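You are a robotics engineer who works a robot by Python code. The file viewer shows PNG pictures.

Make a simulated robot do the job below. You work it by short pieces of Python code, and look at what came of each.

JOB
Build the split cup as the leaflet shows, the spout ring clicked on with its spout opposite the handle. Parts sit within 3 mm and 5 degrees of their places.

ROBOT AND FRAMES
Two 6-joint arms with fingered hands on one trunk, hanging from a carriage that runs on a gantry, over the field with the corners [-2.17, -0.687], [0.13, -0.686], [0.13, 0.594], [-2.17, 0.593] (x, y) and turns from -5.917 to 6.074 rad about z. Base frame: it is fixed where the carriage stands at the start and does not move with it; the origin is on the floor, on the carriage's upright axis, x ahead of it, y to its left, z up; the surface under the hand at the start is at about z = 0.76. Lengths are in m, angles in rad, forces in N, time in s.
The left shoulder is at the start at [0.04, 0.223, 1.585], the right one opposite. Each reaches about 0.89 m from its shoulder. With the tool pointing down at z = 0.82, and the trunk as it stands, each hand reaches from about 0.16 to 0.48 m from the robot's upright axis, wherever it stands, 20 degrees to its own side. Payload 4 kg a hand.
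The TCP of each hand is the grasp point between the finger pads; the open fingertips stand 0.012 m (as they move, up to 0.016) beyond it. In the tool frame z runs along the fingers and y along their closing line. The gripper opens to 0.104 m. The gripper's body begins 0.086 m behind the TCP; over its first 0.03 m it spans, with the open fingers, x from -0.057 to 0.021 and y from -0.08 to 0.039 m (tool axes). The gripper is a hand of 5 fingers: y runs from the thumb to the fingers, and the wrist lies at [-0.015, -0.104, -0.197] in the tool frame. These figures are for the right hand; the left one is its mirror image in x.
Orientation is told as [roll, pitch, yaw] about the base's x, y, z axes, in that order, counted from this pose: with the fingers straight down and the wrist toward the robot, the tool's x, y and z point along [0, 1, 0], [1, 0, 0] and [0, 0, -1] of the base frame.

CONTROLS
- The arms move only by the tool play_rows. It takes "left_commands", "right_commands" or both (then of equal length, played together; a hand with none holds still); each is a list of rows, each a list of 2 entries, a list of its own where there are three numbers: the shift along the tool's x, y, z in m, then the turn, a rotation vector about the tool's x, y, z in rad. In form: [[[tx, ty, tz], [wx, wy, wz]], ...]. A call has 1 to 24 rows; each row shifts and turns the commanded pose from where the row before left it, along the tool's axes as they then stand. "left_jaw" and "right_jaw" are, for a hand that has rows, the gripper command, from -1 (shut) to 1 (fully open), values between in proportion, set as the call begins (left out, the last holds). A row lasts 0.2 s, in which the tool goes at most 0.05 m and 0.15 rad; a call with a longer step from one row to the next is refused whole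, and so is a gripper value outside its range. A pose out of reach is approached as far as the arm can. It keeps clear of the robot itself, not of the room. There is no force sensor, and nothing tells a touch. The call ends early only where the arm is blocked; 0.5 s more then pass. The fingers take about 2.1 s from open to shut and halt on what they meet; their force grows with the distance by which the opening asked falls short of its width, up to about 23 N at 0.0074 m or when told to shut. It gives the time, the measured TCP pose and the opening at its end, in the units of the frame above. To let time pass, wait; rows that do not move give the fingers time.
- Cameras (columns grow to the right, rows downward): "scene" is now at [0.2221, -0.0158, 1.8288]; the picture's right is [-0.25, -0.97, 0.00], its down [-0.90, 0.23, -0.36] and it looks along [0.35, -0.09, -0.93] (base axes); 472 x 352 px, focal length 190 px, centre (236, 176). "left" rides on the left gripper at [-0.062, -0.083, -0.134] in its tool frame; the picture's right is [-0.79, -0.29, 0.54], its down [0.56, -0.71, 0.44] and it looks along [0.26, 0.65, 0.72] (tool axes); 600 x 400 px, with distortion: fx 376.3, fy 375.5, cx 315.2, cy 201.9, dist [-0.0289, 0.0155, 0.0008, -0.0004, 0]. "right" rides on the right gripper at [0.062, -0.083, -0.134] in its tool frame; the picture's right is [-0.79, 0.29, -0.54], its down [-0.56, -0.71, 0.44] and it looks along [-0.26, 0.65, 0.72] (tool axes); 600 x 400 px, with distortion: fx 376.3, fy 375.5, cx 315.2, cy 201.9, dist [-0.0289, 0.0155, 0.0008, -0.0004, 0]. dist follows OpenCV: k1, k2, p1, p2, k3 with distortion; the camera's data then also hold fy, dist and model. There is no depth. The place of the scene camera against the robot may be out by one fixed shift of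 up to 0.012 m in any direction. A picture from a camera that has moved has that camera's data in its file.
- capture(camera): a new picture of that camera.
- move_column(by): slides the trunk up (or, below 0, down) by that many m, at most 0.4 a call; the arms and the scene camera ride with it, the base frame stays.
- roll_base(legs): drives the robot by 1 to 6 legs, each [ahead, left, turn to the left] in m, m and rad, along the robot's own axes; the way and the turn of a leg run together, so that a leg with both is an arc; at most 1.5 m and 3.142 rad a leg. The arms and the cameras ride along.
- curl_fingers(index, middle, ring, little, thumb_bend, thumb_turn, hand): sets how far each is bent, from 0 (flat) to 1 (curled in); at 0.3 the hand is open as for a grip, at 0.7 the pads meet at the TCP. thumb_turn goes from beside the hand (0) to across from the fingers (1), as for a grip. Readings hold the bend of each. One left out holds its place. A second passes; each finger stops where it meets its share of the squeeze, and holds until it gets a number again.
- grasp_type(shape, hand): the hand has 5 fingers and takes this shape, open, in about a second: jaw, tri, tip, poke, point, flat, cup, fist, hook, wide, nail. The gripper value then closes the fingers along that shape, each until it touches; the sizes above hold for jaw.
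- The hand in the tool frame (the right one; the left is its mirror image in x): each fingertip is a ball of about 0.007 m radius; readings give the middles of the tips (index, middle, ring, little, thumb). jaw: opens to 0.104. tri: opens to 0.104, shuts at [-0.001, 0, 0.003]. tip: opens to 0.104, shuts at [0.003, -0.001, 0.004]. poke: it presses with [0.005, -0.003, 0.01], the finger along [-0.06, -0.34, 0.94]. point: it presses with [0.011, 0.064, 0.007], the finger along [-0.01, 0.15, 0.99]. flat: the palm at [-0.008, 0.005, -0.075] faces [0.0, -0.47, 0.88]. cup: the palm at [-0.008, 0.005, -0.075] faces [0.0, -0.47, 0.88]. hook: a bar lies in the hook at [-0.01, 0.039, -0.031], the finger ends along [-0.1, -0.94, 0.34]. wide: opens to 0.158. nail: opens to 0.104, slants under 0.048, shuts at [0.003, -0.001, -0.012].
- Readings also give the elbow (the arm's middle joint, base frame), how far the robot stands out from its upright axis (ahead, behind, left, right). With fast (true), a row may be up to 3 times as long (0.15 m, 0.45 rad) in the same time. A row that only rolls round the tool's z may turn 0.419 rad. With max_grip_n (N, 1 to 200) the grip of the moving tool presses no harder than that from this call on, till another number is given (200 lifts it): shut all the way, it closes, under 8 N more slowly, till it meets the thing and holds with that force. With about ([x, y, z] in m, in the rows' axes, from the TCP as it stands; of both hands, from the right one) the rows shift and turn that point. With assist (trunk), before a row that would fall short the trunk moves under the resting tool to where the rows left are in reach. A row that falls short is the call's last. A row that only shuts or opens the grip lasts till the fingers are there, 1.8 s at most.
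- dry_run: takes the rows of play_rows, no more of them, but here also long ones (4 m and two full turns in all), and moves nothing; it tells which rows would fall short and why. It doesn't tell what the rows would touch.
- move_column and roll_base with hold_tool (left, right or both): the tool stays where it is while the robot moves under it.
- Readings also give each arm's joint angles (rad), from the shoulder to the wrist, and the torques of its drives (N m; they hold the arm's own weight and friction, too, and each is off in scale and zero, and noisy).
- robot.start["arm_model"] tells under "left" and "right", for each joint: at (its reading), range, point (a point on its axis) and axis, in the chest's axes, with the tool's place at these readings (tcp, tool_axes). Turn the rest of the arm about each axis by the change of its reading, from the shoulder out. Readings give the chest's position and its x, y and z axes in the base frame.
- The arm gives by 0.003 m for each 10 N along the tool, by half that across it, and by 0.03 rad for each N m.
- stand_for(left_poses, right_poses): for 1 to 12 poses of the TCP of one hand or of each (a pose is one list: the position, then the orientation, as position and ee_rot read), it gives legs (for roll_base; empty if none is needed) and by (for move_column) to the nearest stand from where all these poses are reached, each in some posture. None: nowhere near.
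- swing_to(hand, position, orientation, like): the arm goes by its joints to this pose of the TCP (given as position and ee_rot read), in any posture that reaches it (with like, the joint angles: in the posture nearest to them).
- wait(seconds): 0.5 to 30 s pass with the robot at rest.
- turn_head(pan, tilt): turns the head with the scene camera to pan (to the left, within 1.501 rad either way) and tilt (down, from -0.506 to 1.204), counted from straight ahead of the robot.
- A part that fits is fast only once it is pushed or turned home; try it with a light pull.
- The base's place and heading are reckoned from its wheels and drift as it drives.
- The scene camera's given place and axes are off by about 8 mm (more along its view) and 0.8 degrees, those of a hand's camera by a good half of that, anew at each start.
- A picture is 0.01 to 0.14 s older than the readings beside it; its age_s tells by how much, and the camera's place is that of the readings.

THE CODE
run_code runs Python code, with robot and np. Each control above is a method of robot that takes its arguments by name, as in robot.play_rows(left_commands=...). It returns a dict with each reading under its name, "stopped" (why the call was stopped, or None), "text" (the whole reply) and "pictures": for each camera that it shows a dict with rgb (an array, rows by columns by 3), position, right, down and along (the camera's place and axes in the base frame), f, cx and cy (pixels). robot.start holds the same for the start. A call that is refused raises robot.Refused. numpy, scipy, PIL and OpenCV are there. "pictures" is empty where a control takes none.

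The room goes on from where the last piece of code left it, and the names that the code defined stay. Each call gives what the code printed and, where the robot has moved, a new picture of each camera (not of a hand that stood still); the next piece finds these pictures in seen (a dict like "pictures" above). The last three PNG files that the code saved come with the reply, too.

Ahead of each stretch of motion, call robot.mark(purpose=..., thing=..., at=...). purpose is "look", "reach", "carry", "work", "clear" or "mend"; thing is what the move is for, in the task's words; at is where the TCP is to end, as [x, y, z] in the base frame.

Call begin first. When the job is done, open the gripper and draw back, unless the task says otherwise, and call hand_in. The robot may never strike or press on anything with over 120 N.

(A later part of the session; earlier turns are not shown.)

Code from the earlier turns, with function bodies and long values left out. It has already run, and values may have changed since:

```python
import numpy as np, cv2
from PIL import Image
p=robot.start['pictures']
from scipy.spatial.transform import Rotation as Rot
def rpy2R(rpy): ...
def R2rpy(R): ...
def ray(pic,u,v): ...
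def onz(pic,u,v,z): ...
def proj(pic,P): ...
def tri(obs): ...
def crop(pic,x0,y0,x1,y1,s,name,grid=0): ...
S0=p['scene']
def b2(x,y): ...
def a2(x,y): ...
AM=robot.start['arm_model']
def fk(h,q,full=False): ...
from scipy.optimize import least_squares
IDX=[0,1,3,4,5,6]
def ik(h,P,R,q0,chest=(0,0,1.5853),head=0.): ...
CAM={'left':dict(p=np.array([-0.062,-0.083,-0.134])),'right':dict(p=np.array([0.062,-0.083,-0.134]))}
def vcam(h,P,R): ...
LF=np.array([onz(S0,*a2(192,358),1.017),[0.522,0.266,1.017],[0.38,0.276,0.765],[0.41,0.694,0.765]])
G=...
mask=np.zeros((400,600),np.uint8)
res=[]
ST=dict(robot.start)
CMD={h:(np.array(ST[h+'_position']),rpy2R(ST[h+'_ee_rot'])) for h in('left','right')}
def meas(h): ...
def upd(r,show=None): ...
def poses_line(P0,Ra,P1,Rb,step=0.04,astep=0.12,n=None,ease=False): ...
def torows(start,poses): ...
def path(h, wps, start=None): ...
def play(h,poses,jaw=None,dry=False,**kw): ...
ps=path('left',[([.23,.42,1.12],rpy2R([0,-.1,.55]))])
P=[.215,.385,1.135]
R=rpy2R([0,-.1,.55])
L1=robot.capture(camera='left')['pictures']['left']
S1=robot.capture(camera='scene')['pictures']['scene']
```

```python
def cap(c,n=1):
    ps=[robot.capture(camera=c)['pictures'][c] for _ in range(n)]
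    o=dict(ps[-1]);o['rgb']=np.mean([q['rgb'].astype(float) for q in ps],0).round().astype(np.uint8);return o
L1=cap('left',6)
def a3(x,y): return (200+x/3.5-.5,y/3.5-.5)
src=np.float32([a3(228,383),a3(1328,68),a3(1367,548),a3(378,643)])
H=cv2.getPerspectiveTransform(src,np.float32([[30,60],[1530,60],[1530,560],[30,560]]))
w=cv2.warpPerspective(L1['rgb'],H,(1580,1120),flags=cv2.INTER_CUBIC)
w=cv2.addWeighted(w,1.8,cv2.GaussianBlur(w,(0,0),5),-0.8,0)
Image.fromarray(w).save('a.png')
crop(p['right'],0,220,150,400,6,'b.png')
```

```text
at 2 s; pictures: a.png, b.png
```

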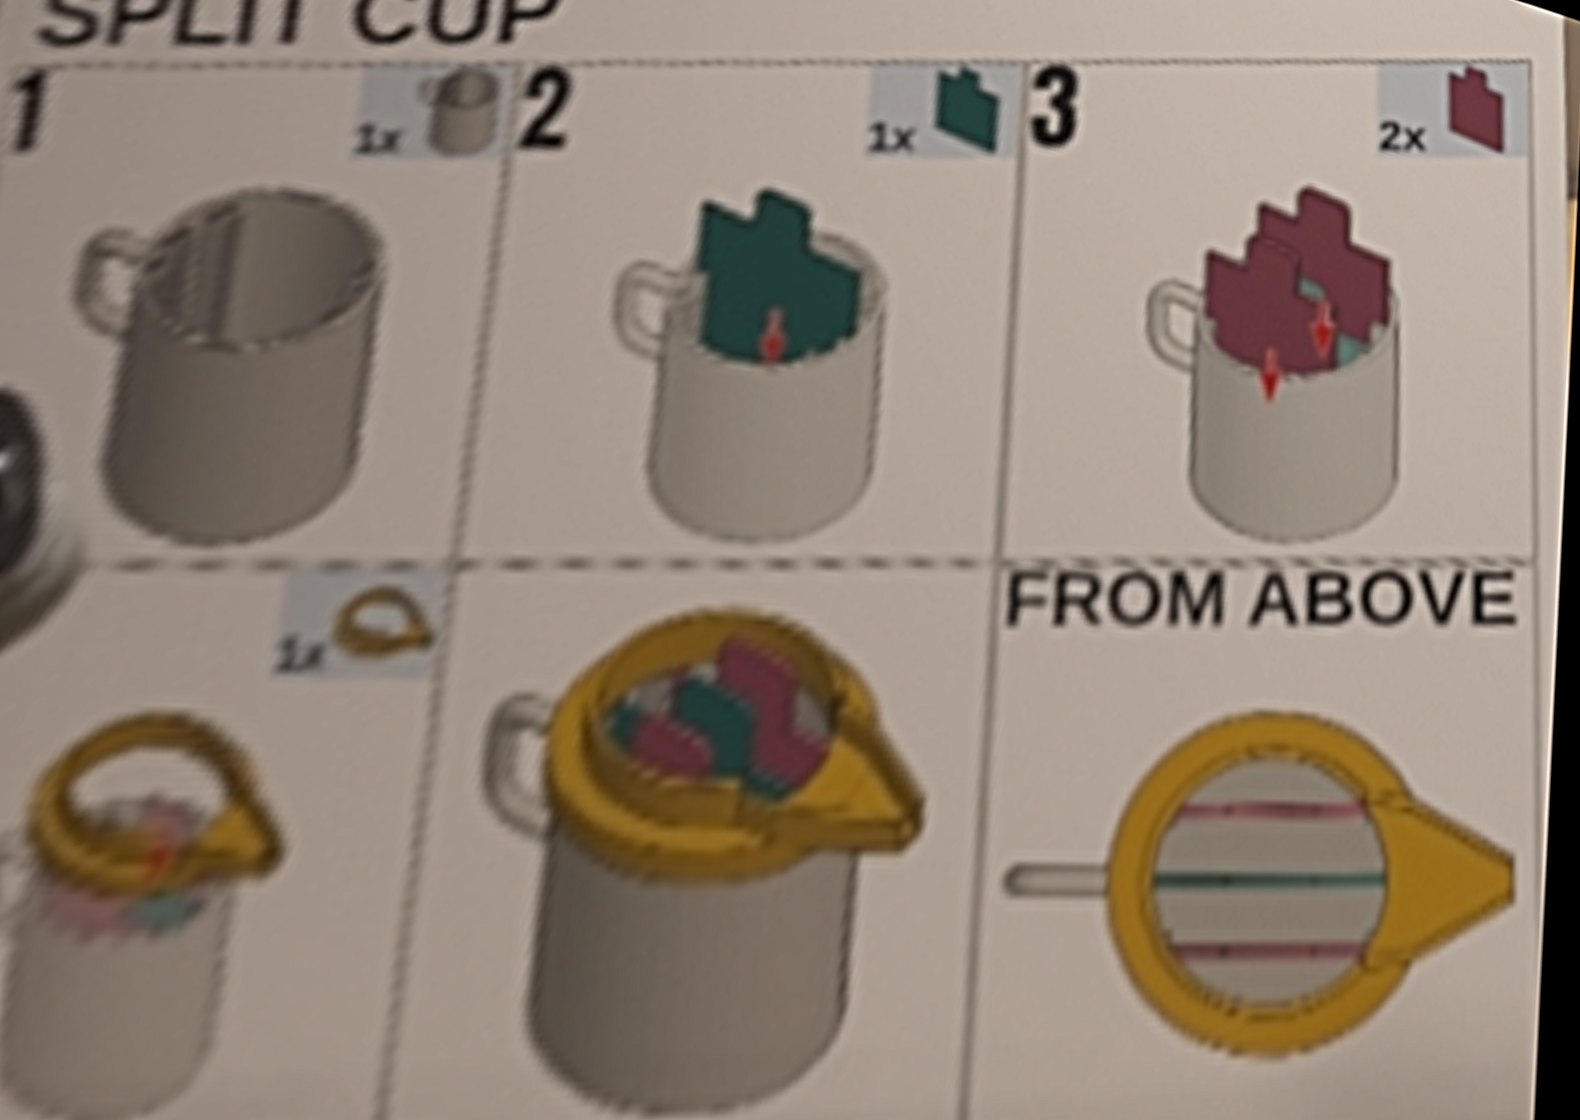

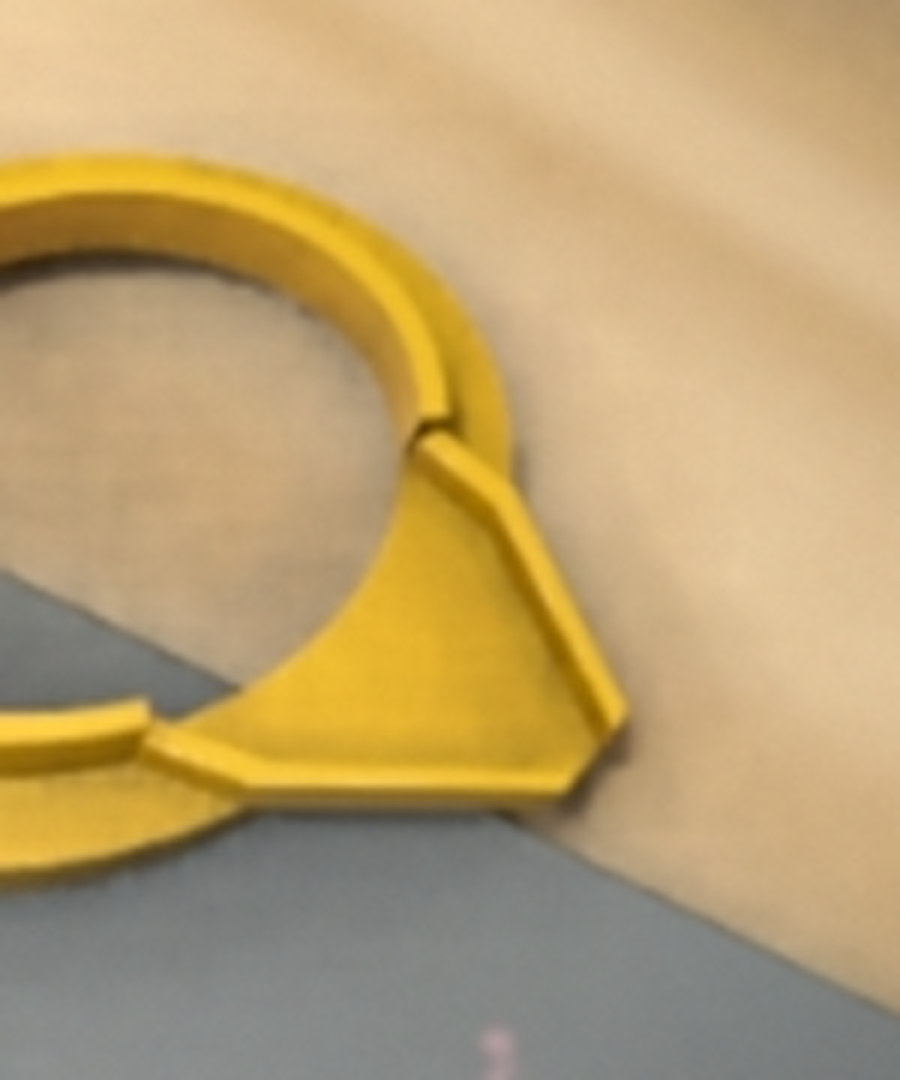

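```python
T={'teal':[.49,.175,.85],'tealup':[.49,.175,.95],'red1':[.515,.02,.85],'red2':[.36,.176,.85],'cup':[.357,.018,.85],'cupup':[.357,.018,.96],'ring':[.594,-.018,.775]}
for h in('left','right'):
  for ch in ([0,0,1.585],[0,0,1.45],[0,0,1.38],[0,-.15,1.42],[0,-.15,1.35],[-.05,-.12,1.40]) if h=='left' else ([0,0,1.45],[0,0,1.38],[0,-.15,1.42],[0,.2,1.42]):
    print(h,ch)
    for n,P in T.items():
        q,e=ik(h,P,rpy2R([0,0,0]),robot.start[h+'_joint angles'],ch)
        print('   ',n,q.round(2),round(e,3))
```

```text
left [0, 0, 1.585]
    teal [ 0.27 -0.12  0.    0.48 -0.83 -0.16  0.78] 0.0
    tealup [ 0.06 -0.2   0.    1.25 -0.27 -0.67  0.1 ] 0.0
    red1 [ 0.5  -0.23  0.    0.03 -2.08 -0.25  2.06] 0.023
    red2 [-0.16 -0.18  0.    1.08 -0.45 -0.29  0.3 ] 0.0
    cup [-0.1  -0.34  0.    0.75 -1.67 -0.25  1.43] 0.0
    cupup [-0.22 -0.4   0.    1.38 -0.27 -0.53 -0.05] 0.079
    ring [ 0.55 -0.23  0.    0.29  2.17  0.24 -2.21] 0.126
left [0, 0, 1.45]
    teal [ 0.03 -0.23  0.    1.4  -0.26 -0.79  0.05] 0.0
    tealup [ 0.03 -0.3   0.    1.73 -0.27 -1.11 -0.05] 0.0
    red1 [ 0.22 -0.4   0.    0.95 -0.61 -0.59  0.37] 0.037
    red2 [-0.34 -0.3   0.    1.75 -0.24 -0.76 -0.08] 0.0
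    cup [-0.25 -0.4   0.    1.52 -0.16 -0.65 -0.15] 0.09
    cupup [-0.26 -0.4   0.    1.95 -0.01 -1.1  -0.27] 0.128
    ring [ 0.63 -0.33  0.    0.03 -1.58 -0.31  1.57] 0.037
left [0, 0, 1.38]
    teal [ 0.02 -0.28  0.    1.64 -0.26 -1.01 -0.02] 0.0
    tealup [ 0.08 -0.36  0.    1.9  -0.31 -1.32 -0.12] 0.0
    red1 [ 0.21 -0.4   0.    1.28 -0.34 -0.88  0.08] 0.066
    red2 [-0.36 -0.39  0.    1.99 -0.25 -0.97 -0.19] 0.0
    cup [-0.27 -0.4   0.    1.82 -0.04 -0.94 -0.26] 0.116
    cupup [-0.2  -0.4   0.    2.16  0.   -1.38 -0.25] 0.145
    ring [ 0.63 -0.4   0.    0.21 -1.13 -0.45  1.09] 0.005
left [0, -0.15, 1.42]
    teal [ 0.02  0.14  0.    1.54  0.15 -0.92 -0.01] 0.0
    tealup [ 0.03  0.19  0.    1.85  0.16 -1.22  0.05] 0.0
    red1 [ 0.09 -0.24  0.    1.42 -0.27 -0.88  0.05] 0.0
    red2 [-0.37  0.2   0.    1.88  0.14 -0.86  0.08] 0.0
    cup [-0.36 -0.37  0.    1.86 -0.26 -0.84 -0.14] 0.0
    cupup [-0.32 -0.4   0.    2.2  -0.2  -1.22 -0.26] 0.023
    ring [ 0.48 -0.21  0.    0.55 -0.53 -0.43  0.45] 0.0
left [0, -0.15, 1.35]
    teal [ 0.02  0.17  0.    1.77  0.16 -1.13  0.04] 0.0
    tealup [ 0.08  0.23  0.    2.01  0.2  -1.44  0.1 ] 0.0
    red1 [ 0.1  -0.29  0.    1.64 -0.28 -1.09 -0.02] 0.0
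    red2 [-0.4   0.27  0.    2.11  0.15 -1.06  0.16] 0.0
    cup [-0.35 -0.4   0.    2.08 -0.22 -1.07 -0.23] 0.013
    cupup [-0.21 -0.4   0.    2.37 -0.2  -1.51 -0.28] 0.036
    ring [ 0.36 -0.26  0.    1.01 -0.37 -0.75  0.2 ] 0.0
left [-0.05, -0.12, 1.4]
    teal [ 0.17  0.06  0.    1.44  0.06 -0.96 -0.01] 0.0
    tealup [ 0.19  0.08  0.    1.73  0.07 -1.28  0.01] 0.0
    red1 [ 0.25 -0.28  0.    1.27 -0.34 -0.88  0.11] 0.0
    red2 [-0.22  0.09  0.    1.85  0.07 -0.98  0.03] 0.0
    cup [-0.21 -0.4   0.    1.78 -0.31 -0.91 -0.11] 0.01
    cupup [-0.13 -0.4   0.    2.09 -0.22 -1.31 -0.21] 0.039
    ring [ 0.76 -0.21  0.    0.03 -0.97 -0.26  0.98] 0.01
right [0, 0, 1.45]
    teal [ 0.54 -0.4   0.    0.03 -2.31 -0.26  2.28] 0.098
    tealup [ 0.88 -0.4   0.    0.03 -0.05 -0.41  0.22] 0.208
    red1 [ 0.35 -0.4   0.    0.53 -1.19 -0.4   1.02] 0.056
    red2 [-0.01 -0.4   0.    1.02  2.81  0.4  -3.  ] 0.128
    cup [-0.21 -0.4   0.    1.45 -0.1  -0.62 -0.18] 0.115
    cupup [-0.24 -0.4   0.    1.9   0.04 -1.08 -0.28] 0.154
    ring [ 0.63 -0.28  0.    0.03 -1.55 -0.27  1.54] 0.026
right [0, 0, 1.38]
    teal [ 0.61 -0.4   0.    0.03 -2.34 -0.19  2.32] 0.139
    tealup [ 0.53 -0.4   0.    1.01  0.03 -1.08  0.03] 0.234
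    red1 [ 0.27 -0.4   0.    1.15 -0.31 -0.84  0.1 ] 0.093
    red2 [-0.07 -0.4   0.    1.36  0.3  -0.73 -0.41] 0.246
    cup [-0.25 -0.4   0.    1.76  0.01 -0.92 -0.27] 0.141
    cupup [-0.18 -0.4   0.    2.11  0.05 -1.37 -0.25] 0.172
    ring [ 0.5  -0.39  0.    0.53 -0.84 -0.53  0.71] 0.0
right [0, -0.15, 1.42]
    teal [ 0.74 -0.4   0.    0.06  2.86  0.17 -2.77] 0.187
    tealup [ 0.89 -0.4   0.    0.03  2.86  0.31 -2.71] 0.218
    red1 [ 0.6  -0.4   0.    0.03 -2.23 -0.23  2.21] 0.106
    red2 [ 0.54 -0.4   0.    0.03  2.86 -0.07 -2.84] 0.221
    cup [-0.06 -0.4   0.    1.19  0.32 -0.53 -0.48] 0.225
    cupup [-0.1  -0.4   0.    1.69  0.26 -1.08 -0.32] 0.267
    ring [ 0.62 -0.4   0.    0.03 -1.84 -0.3   1.83] 0.072
right [0, 0.2, 1.42]
    teal [ 0.13 -0.4   0.    1.23 -0.39 -0.75  0.11] 0.058
    tealup [ 0.15 -0.4   0.    1.58 -0.22 -1.14 -0.06] 0.091
    red1 [ 0.09 -0.22  0.    1.43 -0.24 -0.88  0.04] 0.0
    red2 [-0.26 -0.4   0.    1.66 -0.11 -0.78 -0.21] 0.097
    cup [-0.36 -0.32  0.    1.87 -0.22 -0.85 -0.12] 0.0
    cupup [-0.32 -0.4   0.    2.21 -0.22 -1.22 -0.26] 0.012
    ring [ 0.45 -0.09  0.    0.69 -0.18 -0.49  0.14] 0.0
at 2 s; pictures: none, as the robot has not moved
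```

```python
T={'teal':[.49,.175,.84],'tealup':[.49,.175,.96],'red1':[.515,.02,.84],'red2':[.36,.176,.84],'cup':[.335,.018,.85],'cupup':[.335,.018,.97],'ring':[.594,-.018,.775]}
out=[]
for bx in(-.05,0,.04):
 for by in(-.18,-.22,-.26):
  for cz in(1.36,1.40,1.44,1.48):
    qs=[];es=0
    for n,P in T.items():
        q,e=ik('left',P,rpy2R([0,0,0]),robot.start['left_joint angles'],[bx,by,cz]);qs.append(q);es=max(es,e)
    qs=np.array(qs)
    if es<1e-3: print(bx,by,cz,'q2min',qs[:,1].min().round(2),'q4',qs[:,3].min().round(2),qs[:,3].max().round(2),'q6',qs[:,5].min().round(2),qs[:,5].max().round(2))
print(onz(S1,342,165,0),onz(S1,*b2(535,765),.81))
```

```text
-0.05 -0.22 1.36 q2min -0.21 q4 0.71 2.34 q6 -1.53 -0.63
-0.05 -0.22 1.4 q2min -0.19 q4 0.13 2.25 q6 -1.38 -0.27
-0.05 -0.26 1.36 q2min -0.05 q4 0.73 2.36 q6 -1.52 -0.64
-0.05 -0.26 1.4 q2min -0.04 q4 0.16 2.26 q6 -1.38 -0.29
0 -0.22 1.36 q2min -0.26 q4 1.04 2.47 q6 -1.51 -0.76
0 -0.22 1.4 q2min -0.22 q4 0.82 2.37 q6 -1.35 -0.59
0 -0.22 1.44 q2min -0.19 q4 0.44 2.26 q6 -1.2 -0.34
0 -0.26 1.36 q2min -0.05 q4 1.06 2.48 q6 -1.49 -0.75
0 -0.26 1.4 q2min -0.05 q4 0.84 2.38 q6 -1.33 -0.6
0 -0.26 1.44 q2min -0.04 q4 0.48 2.27 q6 -1.19 -0.37
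0.04 -0.18 1.48 q2min -0.39 q4 0.14 2.2 q6 -1.04 -0.08
0.04 -0.22 1.4 q2min -0.26 q4 1.05 2.46 q6 -1.3 -0.67
0.04 -0.22 1.44 q2min -0.21 q4 0.8 2.34 q6 -1.15 -0.49
0.04 -0.22 1.48 q2min -0.18 q4 0.3 2.22 q6 -1.01 -0.16
0.04 -0.26 1.4 q2min -0.06 q4 1.07 2.46 q6 -1.27 -0.62
0.04 -0.26 1.44 q2min -0.05 q4 0.83 2.34 q6 -1.12 -0.51
0.04 -0.26 1.48 q2min -0.04 q4 0.38 2.21 q6 -1.0 -0.22
[ 0.754 -1.311  0.   ] [0.3581 0.0935 0.81  ]
at 2 s; pictures: none, as the robot has not moved
```

```python
robot.mark(purpose='reach',thing='teal divider',at=[.215,.157,1.134])
r=upd(robot.roll_base(legs=[[0,-.23,0]]),['left','right'])
print(ST['robot x, y, heading'],ST['chest axes'])
S2=cap('scene',3)
crop(S2,100,130,320,290,6,'a.png')
```

```text
left t 4.1 pos [0.2128, 0.1596, 1.1347] rot [0.001, -0.099, 0.556] w 0.1034 q [-1.004, 0.49, 0.0, 2.332, -0.469, -0.909, 1.251] tau [-6.02, 3.53, -0.37, 7.93, -1.33, 0.38, -0.1] chest [0.0011, -0.2271, 1.5842]
right t 4.1 pos [0.6072, -0.3699, 0.9972] rot [0.0, 0.0, 0.006] w 0.1034 q [0.405, -0.22, 0.0, 0.916, -0.337, -0.7, 0.208] tau [16.5, -3.29, 1.47, 11.3, -1.4, 0.52, -0.19] chest [0.0011, -0.2271, 1.5842]
[-0.0012, -0.2252, 0.002] [[1.0, 0.0061, 0.0], [-0.0061, 1.0, -0.0001], [0.0, 0.0001, 1.0]]
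at 4 s; pictures: scene, right, left, a.png
```

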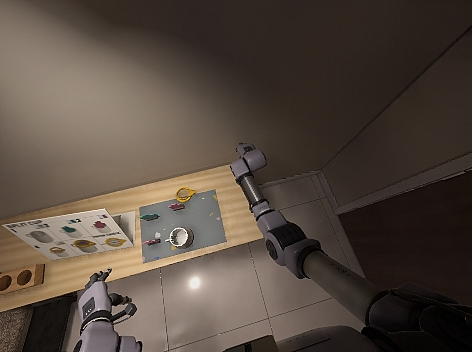

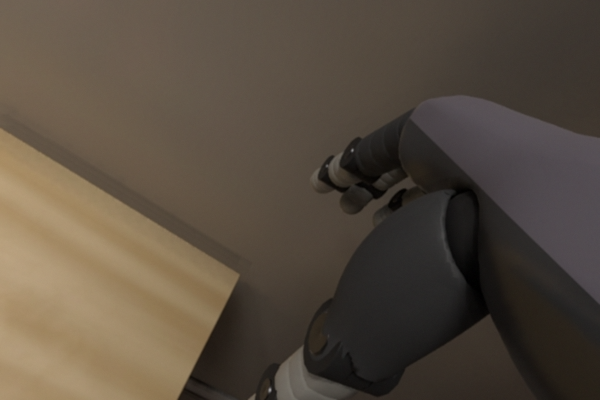

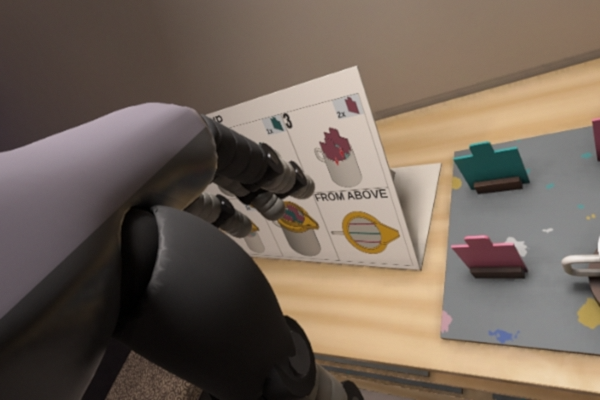

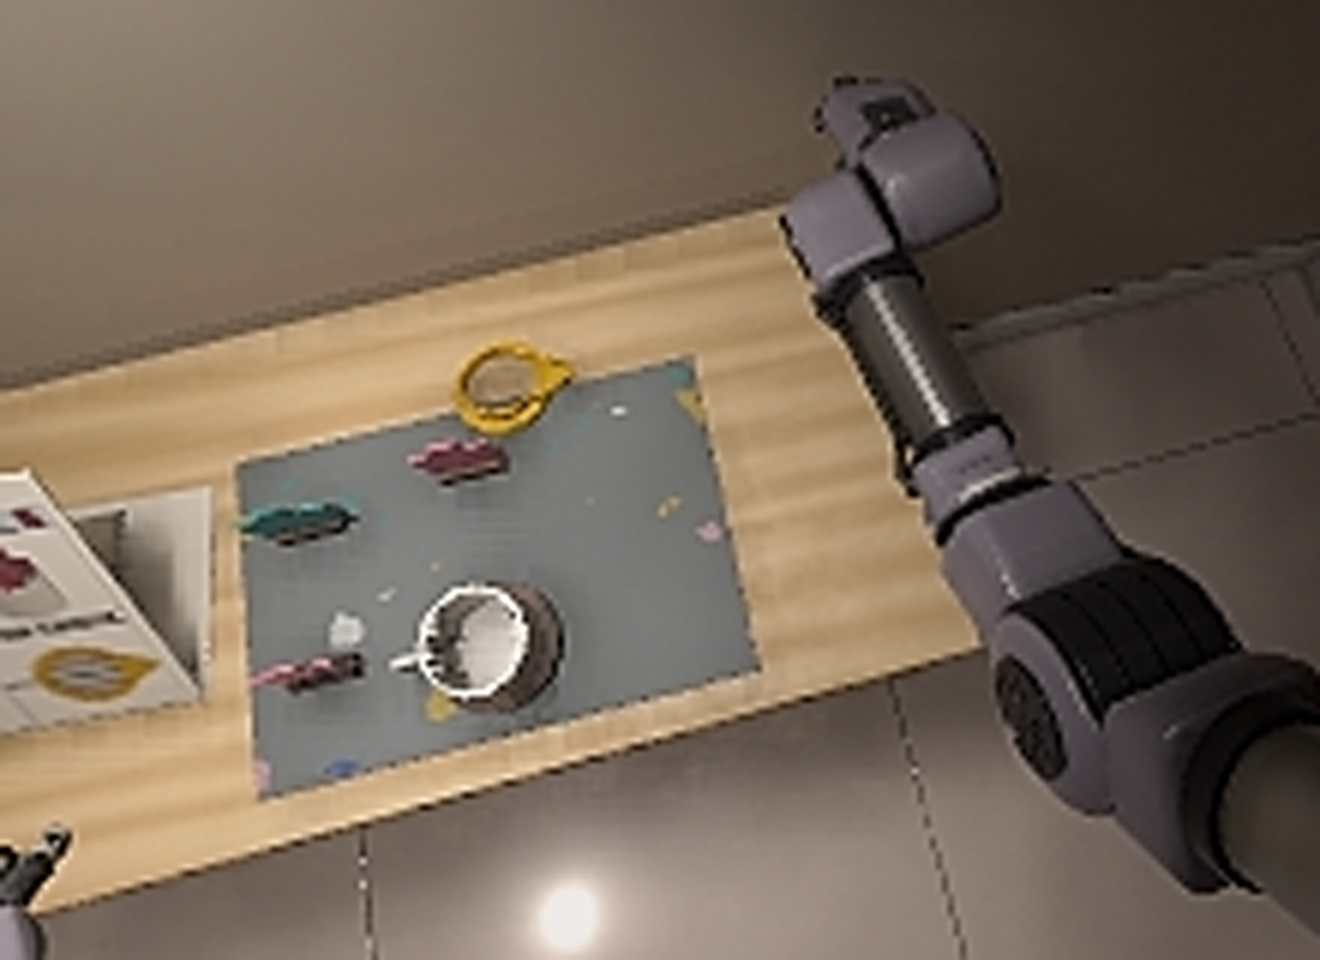

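```python
L2=cap('left',4)
crop(L2,430,120,600,300,7,'a.png',grid=10)
def s2(x,y): return (100+x/6-.5,130+y/6-.5)
print(tri([(L2,455,152),(S2,*s2(236,464))]),tri([(L2,442,338),(S2,*s2(258,799))]))
print(onz(L2,499,192,.76),onz(L2,497,278,.76))
for z in (.8,.82,.84,.86,.88): print(z,onz(L2,481,144,z),onz(L2,478,237,z))
```

```text
(array([0.574 , 0.2344, 0.7686]), [array([-0.6, -0.2]), array([0.2, 0. ])]) (array([0.2799, 0.2478, 0.7393]), [array([-0.3, -0.2]), array([0.1, 0. ])])
[0.4894 0.1689 0.76  ] [0.3569 0.1727 0.76  ]
0.8 [0.5525 0.1838 0.8   ] [0.3977 0.1862 0.8   ]
0.82 [0.5354 0.1783 0.82  ] [0.3874 0.1806 0.82  ]
0.84 [0.5184 0.1728 0.84  ] [0.3771 0.175  0.84  ]
0.86 [0.5014 0.1674 0.86  ] [0.3668 0.1694 0.86  ]
0.88 [0.4843 0.1619 0.88  ] [0.3565 0.1639 0.88  ]
at 4 s; pictures: a.png
```

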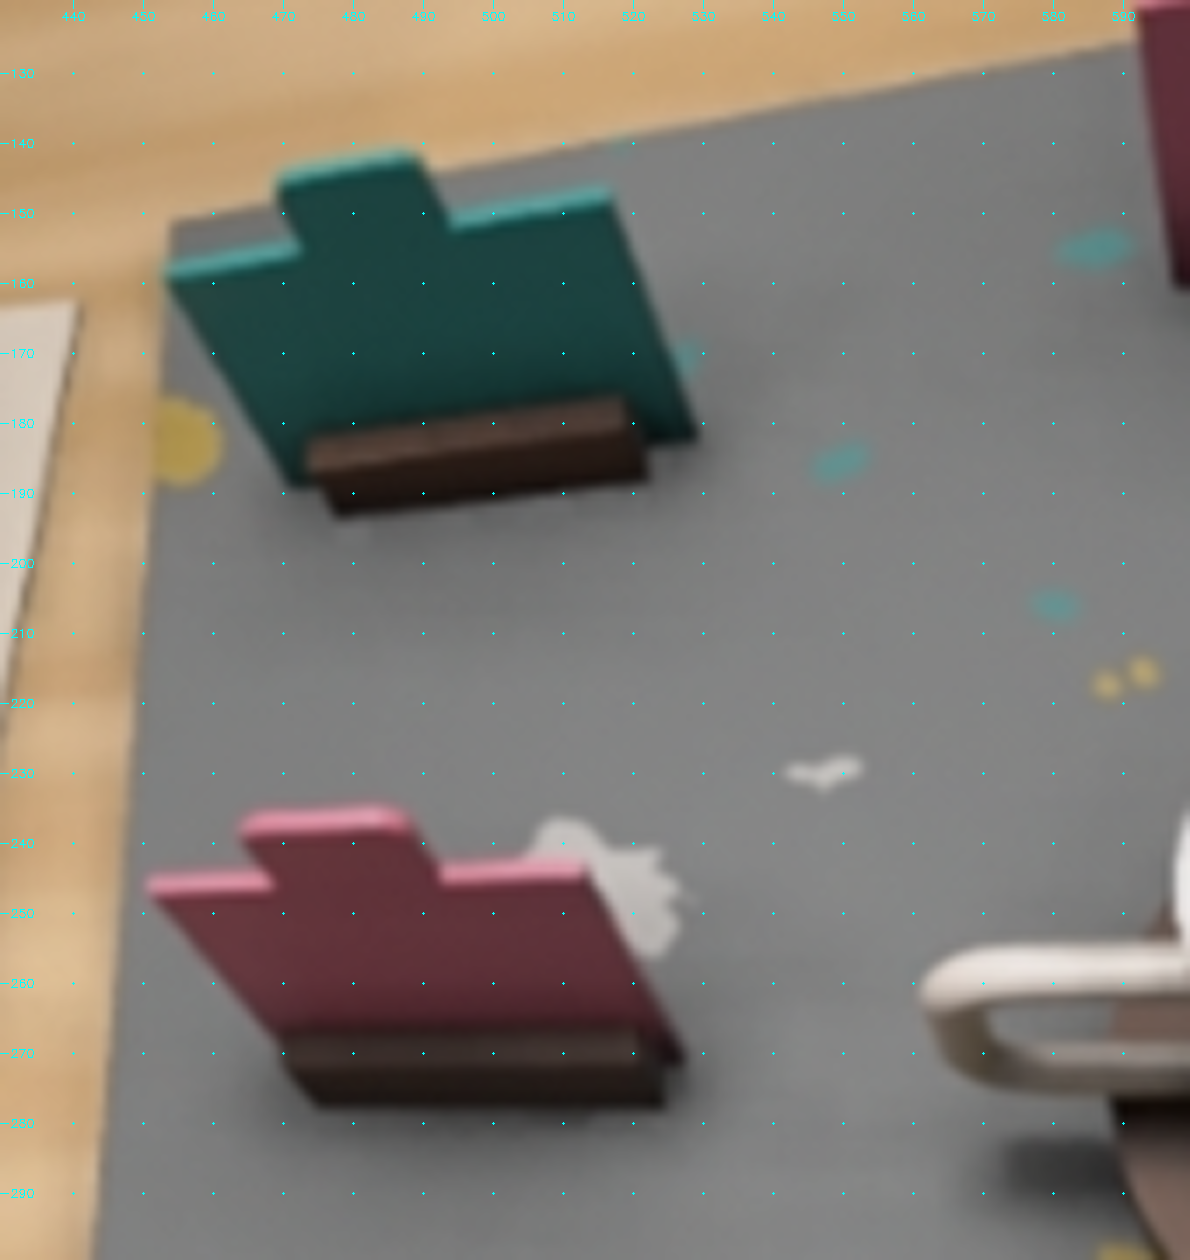

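```python
robot.mark(purpose='reach',thing='teal divider',at=[.213,.16,.98])
r=upd(robot.move_column(by=-.155),['left','right'])
for h in CMD: CMD[h]=meas(h)
L3=cap('left',4)
r=upd(robot.grasp_type(shape='tri',hand='left'))
print(ST['left_fingertips'],ST['left_bend'])
P=[.275,.13,.975];R=rpy2R([0,0,-.03])
print(ik('left',P,R,ST['left_joint angles'],ST['chest position']))
print(proj(vcam('left',P,R),[[.357,.018,.85],[.357,-.03,.85],[.5,.17,.86],[.52,.02,.86],[.366,.17,.86],[.594,-.018,.77]]))
Image.fromarray(L3['rgb']).save('a.png')
```

```text
left t 6.5 pos [0.213, 0.1609, 0.9808] rot [0.001, -0.099, 0.556] w 0.1034 q [-1.002, 0.489, 0.0, 2.332, -0.468, -0.909, 1.248] tau [-5.34, 2.63, -0.46, 7.62, -1.33, 0.4, -0.15] chest [-0.0004, -0.2273, 1.4296]
right t 6.5 pos [0.6058, -0.371, 0.8443] rot [0.0, 0.0, 0.006] w 0.1034 q [0.407, -0.222, 0.0, 0.915, -0.337, -0.698, 0.209] tau [17.07, -3.19, 1.46, 11.21, -1.45, 0.56, -0.15] chest [-0.0004, -0.2273, 1.4296]
[[-0.0108, 0.0581, 0.0029], [0.0098, 0.0593, 0.0046], [0.0255, -0.0076, -0.0499], [0.042, -0.0102, -0.0558], [-0.0002, -0.0587, 0.0024]] [0.3, 0.3, 0.92, 0.92, 0.3, 0.98]
(array([-0.8373,  0.7403,  0.    ,  2.3307,  0.0997, -0.8152,  0.6467]), np.float64(2.5935375269842345e-13))
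[[487.4182 156.6914]
 [544.8183 117.0392]
 [280.5173 156.9187]
 [386.1216  56.4498]
 [320.4466 252.8875]
 [413.4062  61.6176]]
at 7 s; pictures: scene, right, left, a.png
```

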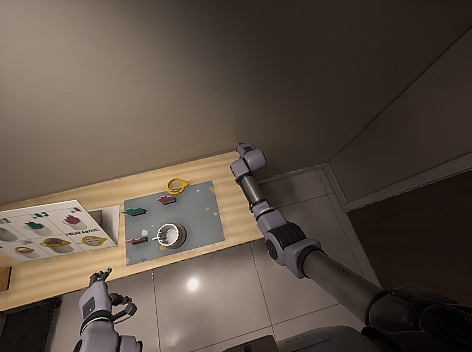

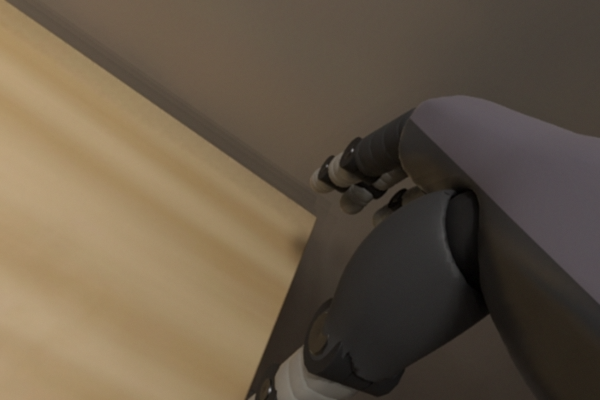

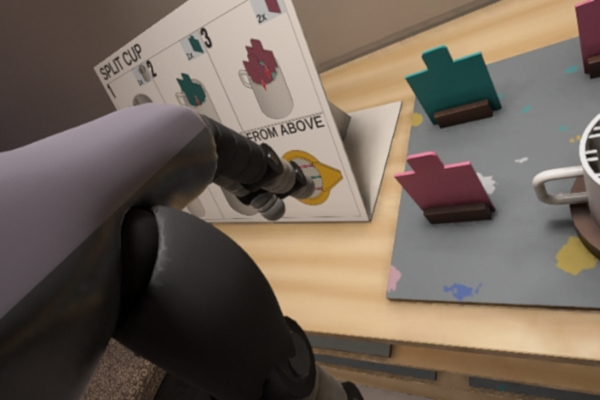

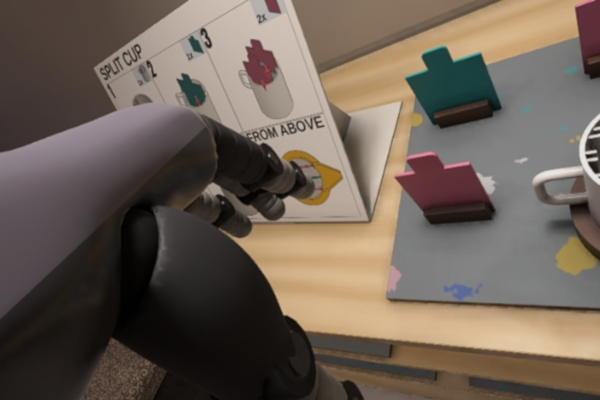

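```python
P=[.285,.125,.965];R=rpy2R([0,0,-.03])
robot.mark(purpose='reach',thing='teal divider',at=P)
r=play('left',path('left',[(P,R,.04,.11)]),jaw=-.2)
L4=cap('left',4);F4=dict(ST)
print(ST['left_fingertips'])
crop(L4,400,80,600,280,6,'a.png',grid=10)
```

```text
left t 9.1 pos [0.2848, 0.1243, 0.9653] rot [-0.002, -0.001, -0.032] w 0.0417 q [-0.744, 0.611, 0.0, 2.307, 0.159, -0.878, 0.471] tau [-1.99, 4.82, -0.53, 7.98, -1.34, 0.77, -0.12] chest [-0.0006, -0.2274, 1.4296]
cmd-meas mm [ 0.2  0.7 -0.3] rot [0.002  0.0009 0.002 ]
[[-0.0083, 0.0271, 0.0034], [0.0101, 0.0274, 0.0029], [0.0254, -0.0071, -0.0559], [0.0419, -0.0091, -0.0637], [0.0009, -0.0275, 0.0027]]
at 9 s; pictures: scene, left, a.png
```

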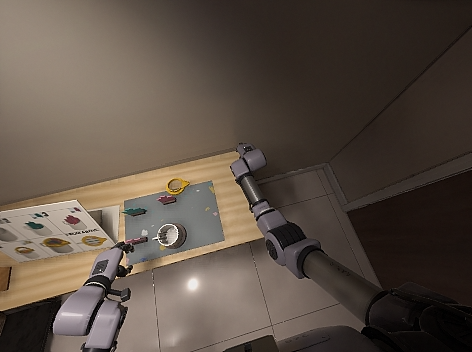

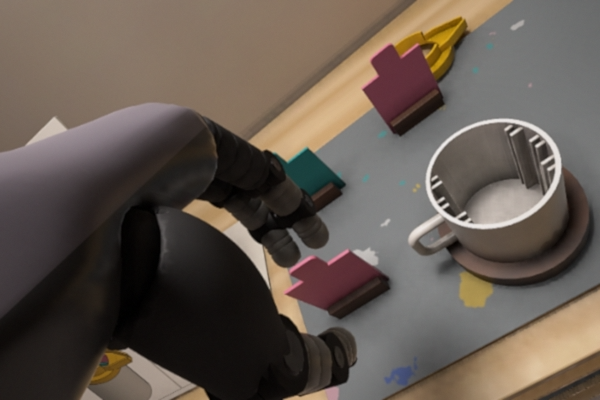

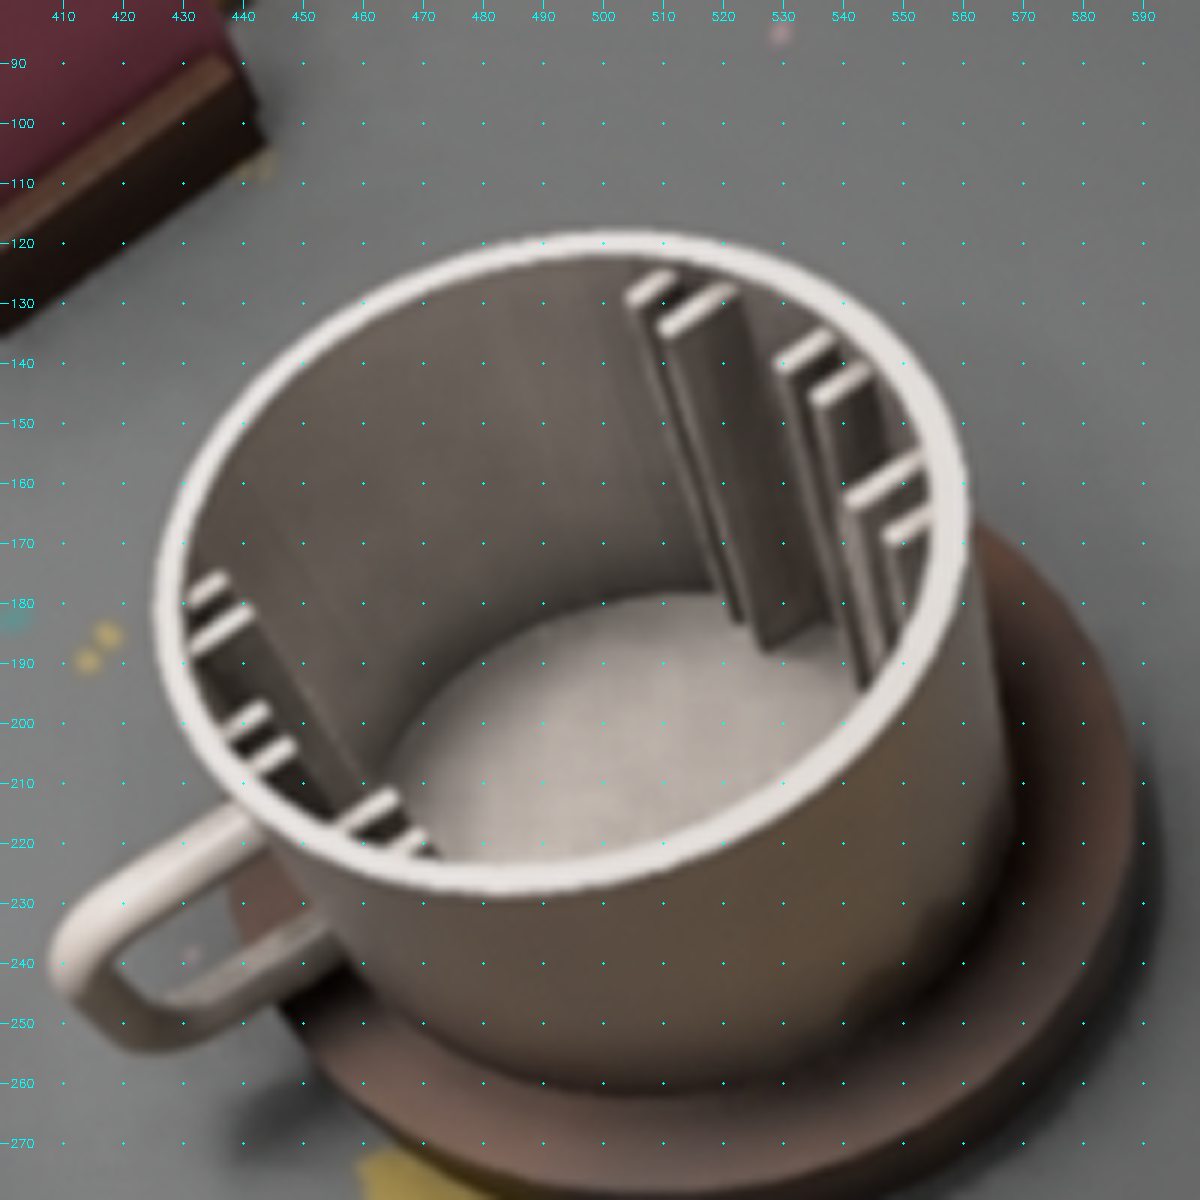

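```python
crop(L3,385,30,525,230,7,'a.png',grid=10)
crop(L4,270,130,410,330,7,'b.png',grid=10)
crop(L4,350,5,490,145,8,'c.png',grid=10)
```

```text
at 9 s; pictures: a.png, b.png, c.png
```

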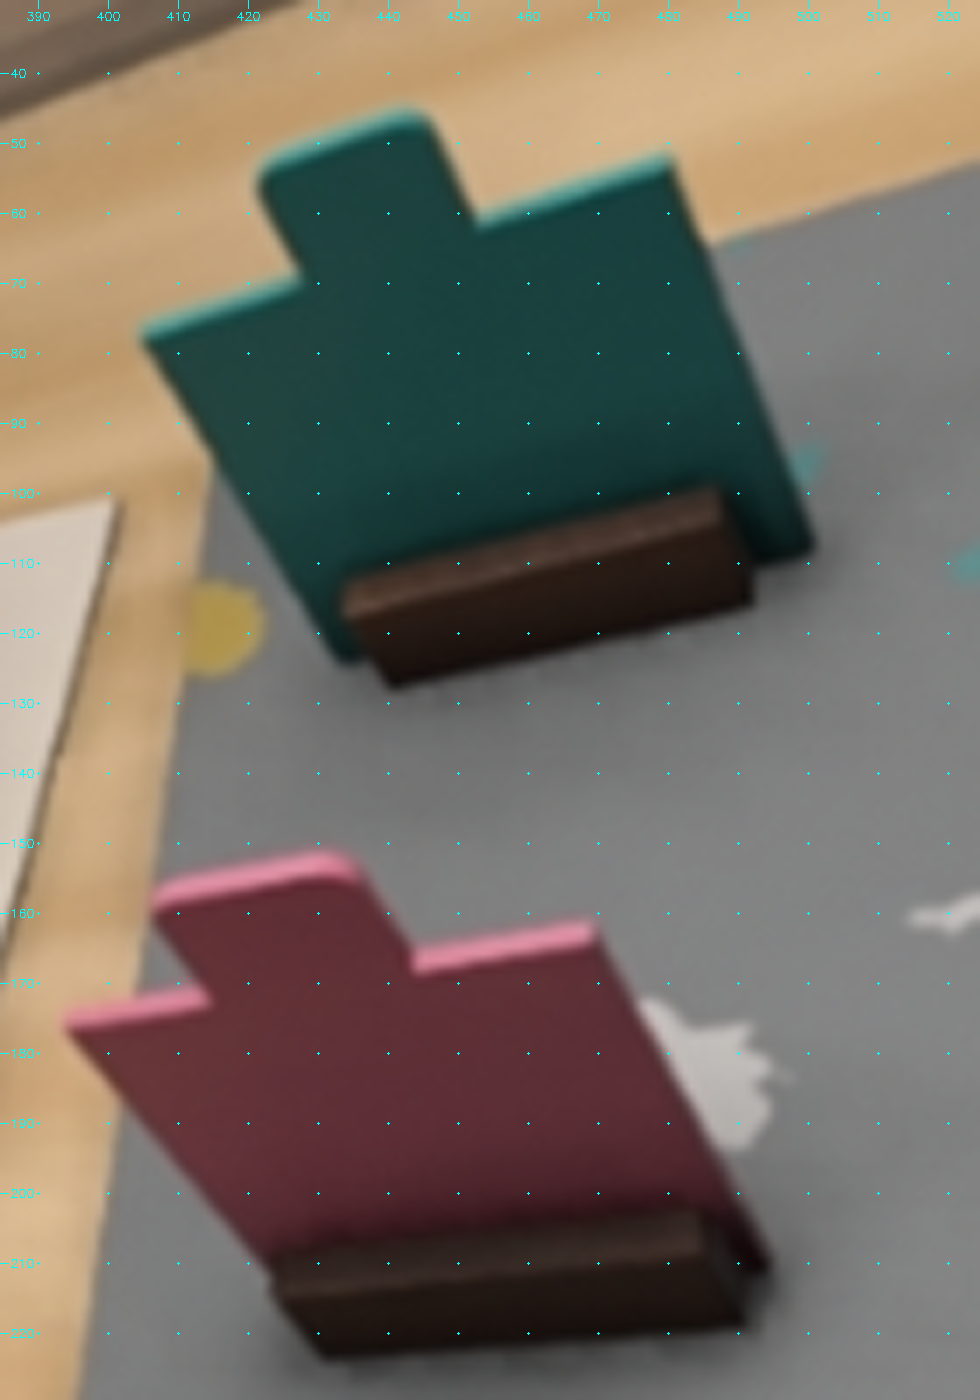

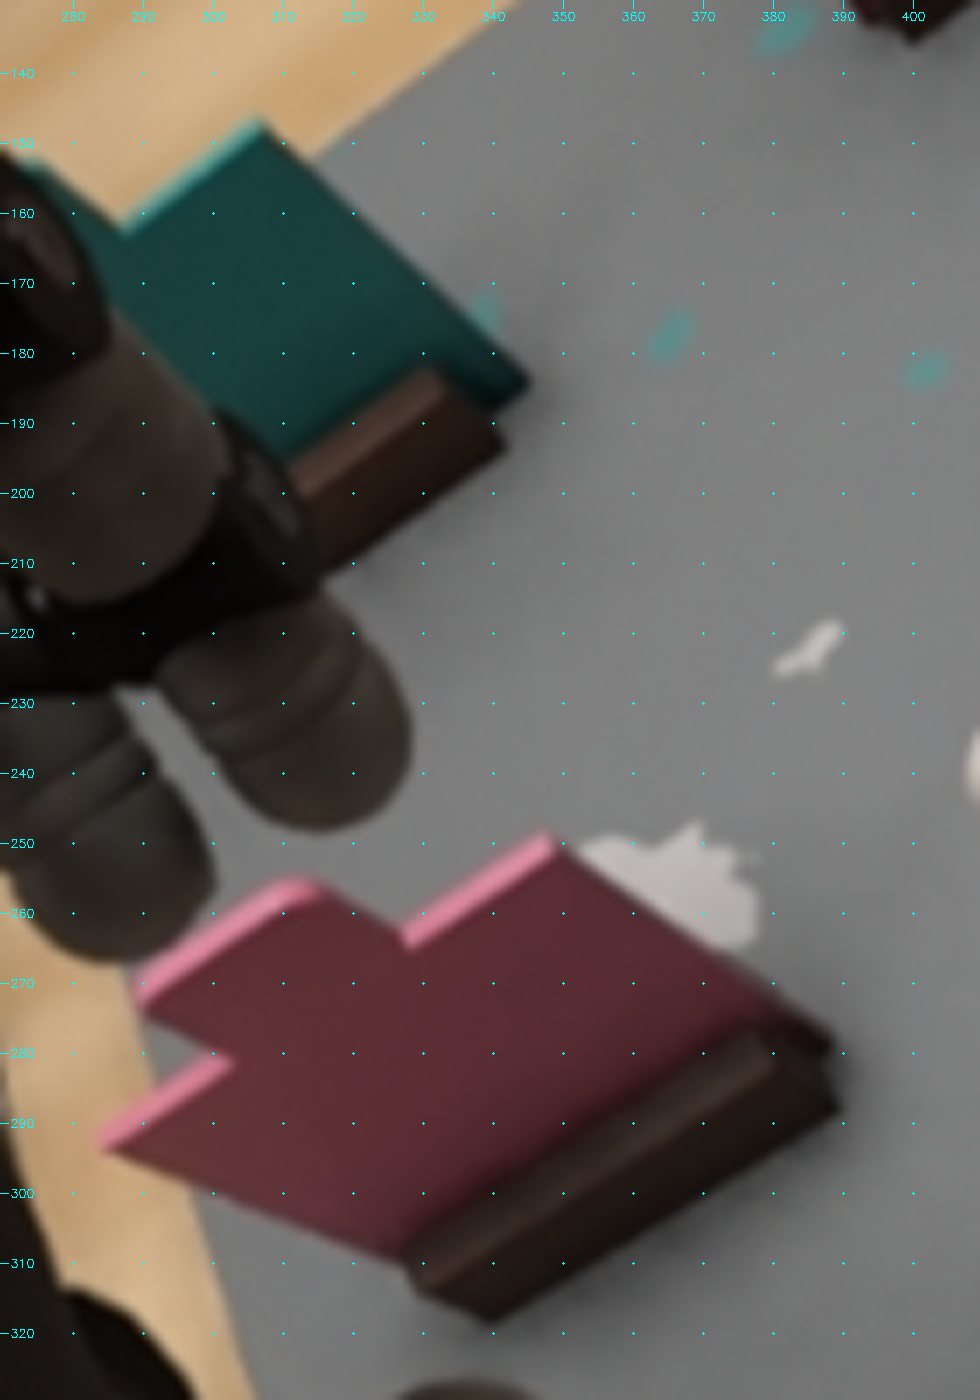

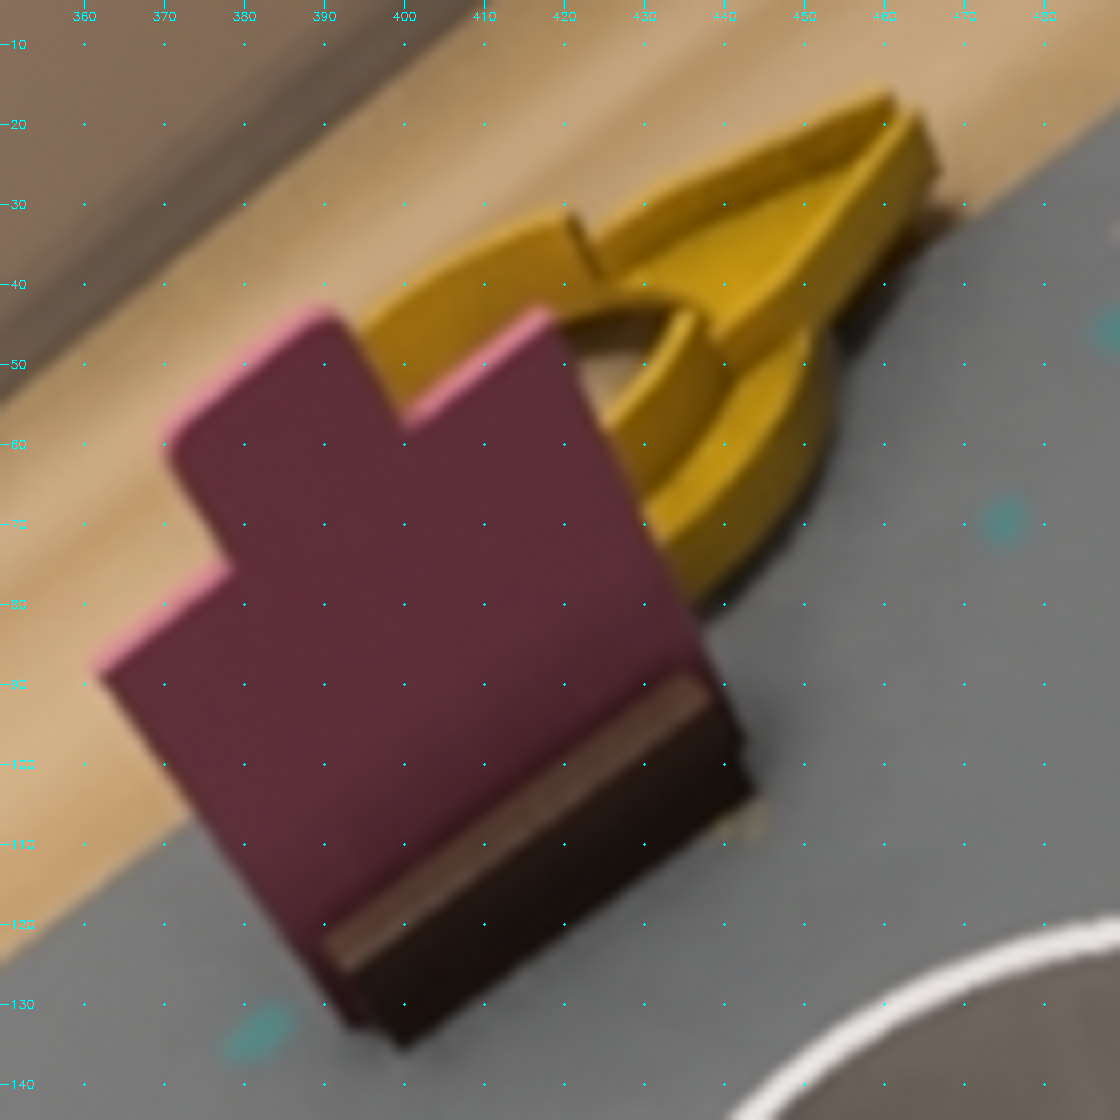

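```python
OBS={
't_TL':[(L2,453.1,159.3),(L3,404.7,78.7)],
't_TR':[(L2,517,148.3),(L3,480.7,53.7),(L4,307,148.5)],
't_IR':[(L2,493.8,152.5),(L3,452.7,62.2),(L4,287.8,163.2)],
't_IL':[(L2,472.5,156),(L3,428.3,71.2)],
't_BR':[(L2,529.5,182.2),(L3,501.2,108.3),(L4,345.8,184)],
't_BL':[(L2,471.2,189.2),(L3,433,124.5)],
'r2_TL':[(L2,450.5,247.2),(L3,393.3,177),(L4,284,294)],
'r2_TR':[(L2,513.3,244.8),(L3,469.7,164),(L4,348.8,251.3)],
'r2_IR':[(L2,492.6,245.8),(L3,443.7,168.7),(L4,328,265.3)],
'r2_IL':[(L2,468.8,246.7),(L3,415,173.3),(L4,303.5,281.5)],
'r2_BR':[(L2,527.7,271.5),(L3,495,211.3),(L4,388.8,279)],
'white':[(L2,547.3,230),(L3,521,160.3),(L4,385.3,222.5)],
's1':[(L2,549.5,185.5),(L4,365.3,178)],
's2':[(L2,580.5,206),(L4,402,182.5)],
's3':[(L2,586,155),(L4,382,134)],
'y1':[(L2,587.6,217.5),(L4,414.2,189.7)],
'y2':[(L2,593,215.5),(L4,417.3,185.5)],
}
for k,o in OBS.items():
    X,e=tri(o);print(k,X,[x.tolist() for x in e])
def tipsw(F,h='left'):
    P=np.array(F[h+'_position']);R=rpy2R(F[h+'_ee_rot']);return P+np.array(F[h+'_fingertips'])@R.T
def overlay(pic,box,s,name,pts=(),lines=(),circ=(),grid=0):
    x0,y0,x1,y1=box
    crop(pic,x0,y0,x1,y1,s,name,grid);c=np.array(Image.open(name))
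    f=lambda uv:(((np.array(uv)-[x0,y0]+.5)*s-.5)*16).round().astype(int)
    for P in pts: cv2.circle(c,tuple(f(proj(pic,P)[0]).tolist()),32,(0,255,0),-1,cv2.LINE_AA,4)
    for L in lines: cv2.polylines(c,[f(proj(pic,L)).astype(np.int32)],False,(0,255,0),1,cv2.LINE_AA,4)
    for P,rad in circ:
        d=(np.array(P)-pic['position'])@pic['along'];cv2.circle(c,tuple(f(proj(pic,P)[0]).tolist()),int(rad/d*pic['f']*s*16),(255,255,0),1,cv2.LINE_AA,4)
    Image.fromarray(c).save(name)
tp=tipsw(F4)
br=dict(L4);br['rgb']=(255*(L4['rgb']/255.)**.6).astype(np.uint8)
overlay(br,(240,180,390,400),5,'a.png',pts=tp[[0,1,4]],circ=[(t,.007) for t in tp[[0,1,4]]],grid=10)
print(proj(L4,tp))
R=rpy2R(F4['left_ee_rot']);print(R.T@(L4['position']-F4['left_position']),R.T@L4['right'],R.T@L4['along'])
```

```text
t_TL [0.4883 0.2048 0.8555] [[-0.3, 0.1], [0.4, -0.3]]
t_TR [0.4858 0.1275 0.8562] [[-1.1, 0.5], [-0.5, 0.5], [1.1, -1.6]]
t_IR [0.4849 0.1531 0.8577] [[-0.5, 0.3], [-0.1, 0.6], [0.2, -1.1]]
t_IL [0.4888 0.1794 0.8544] [[0.0, -0.0], [0.0, -0.0]]
t_BR [0.4886 0.1273 0.775 ] [[-0.6, 0.3], [0.1, 0.4], [0.2, -0.9]]
t_BL [0.4912 0.2044 0.7744] [[-0.1, 0.0], [0.2, -0.1]]
r2_TL [0.356  0.2007 0.8589] [[-0.2, 0.3], [-0.7, 0.0], [0.8, -1.0]]
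r2_TR [0.3538 0.1339 0.8607] [[-0.7, 0.5], [-0.8, 0.2], [1.1, -1.5]]
r2_IR [0.354  0.1545 0.8605] [[-0.6, 0.5], [-0.6, 0.0], [1.0, -1.3]]
r2_IL [0.3547 0.1796 0.8602] [[-0.3, 0.4], [-0.7, 0.1], [0.8, -1.2]]
r2_BR [0.3561 0.1342 0.7805] [[-0.6, 0.5], [-0.5, 0.1], [0.7, -1.4]]
white [0.413  0.1108 0.7758] [[-0.7, 0.3], [-0.0, 0.3], [0.4, -1.0]]
s1 [0.4851 0.1052 0.7661] [[-0.8, 0.2], [0.7, -0.6]]
s2 [0.449  0.074  0.7658] [[-1.0, 0.0], [0.8, -0.5]]
s3 [0.5264 0.0601 0.7656] [[-0.7, 0.0], [0.6, -0.3]]
y1 [0.4314 0.0682 0.7666] [[-0.8, -0.0], [0.7, -0.4]]
y2 [0.434  0.0629 0.7659] [[-1.1, -0.0], [0.9, -0.5]]
[[315.2755 223.9986]
 [285.8645 242.8791]
 [174.2535 282.9505]
 [122.6815 305.6641]
 [335.4146 335.4502]]
[-0.062  -0.0851 -0.135 ] [-0.7891 -0.2897  0.5417] [0.2566 0.6457 0.7191]
at 9 s; pictures: a.png
```

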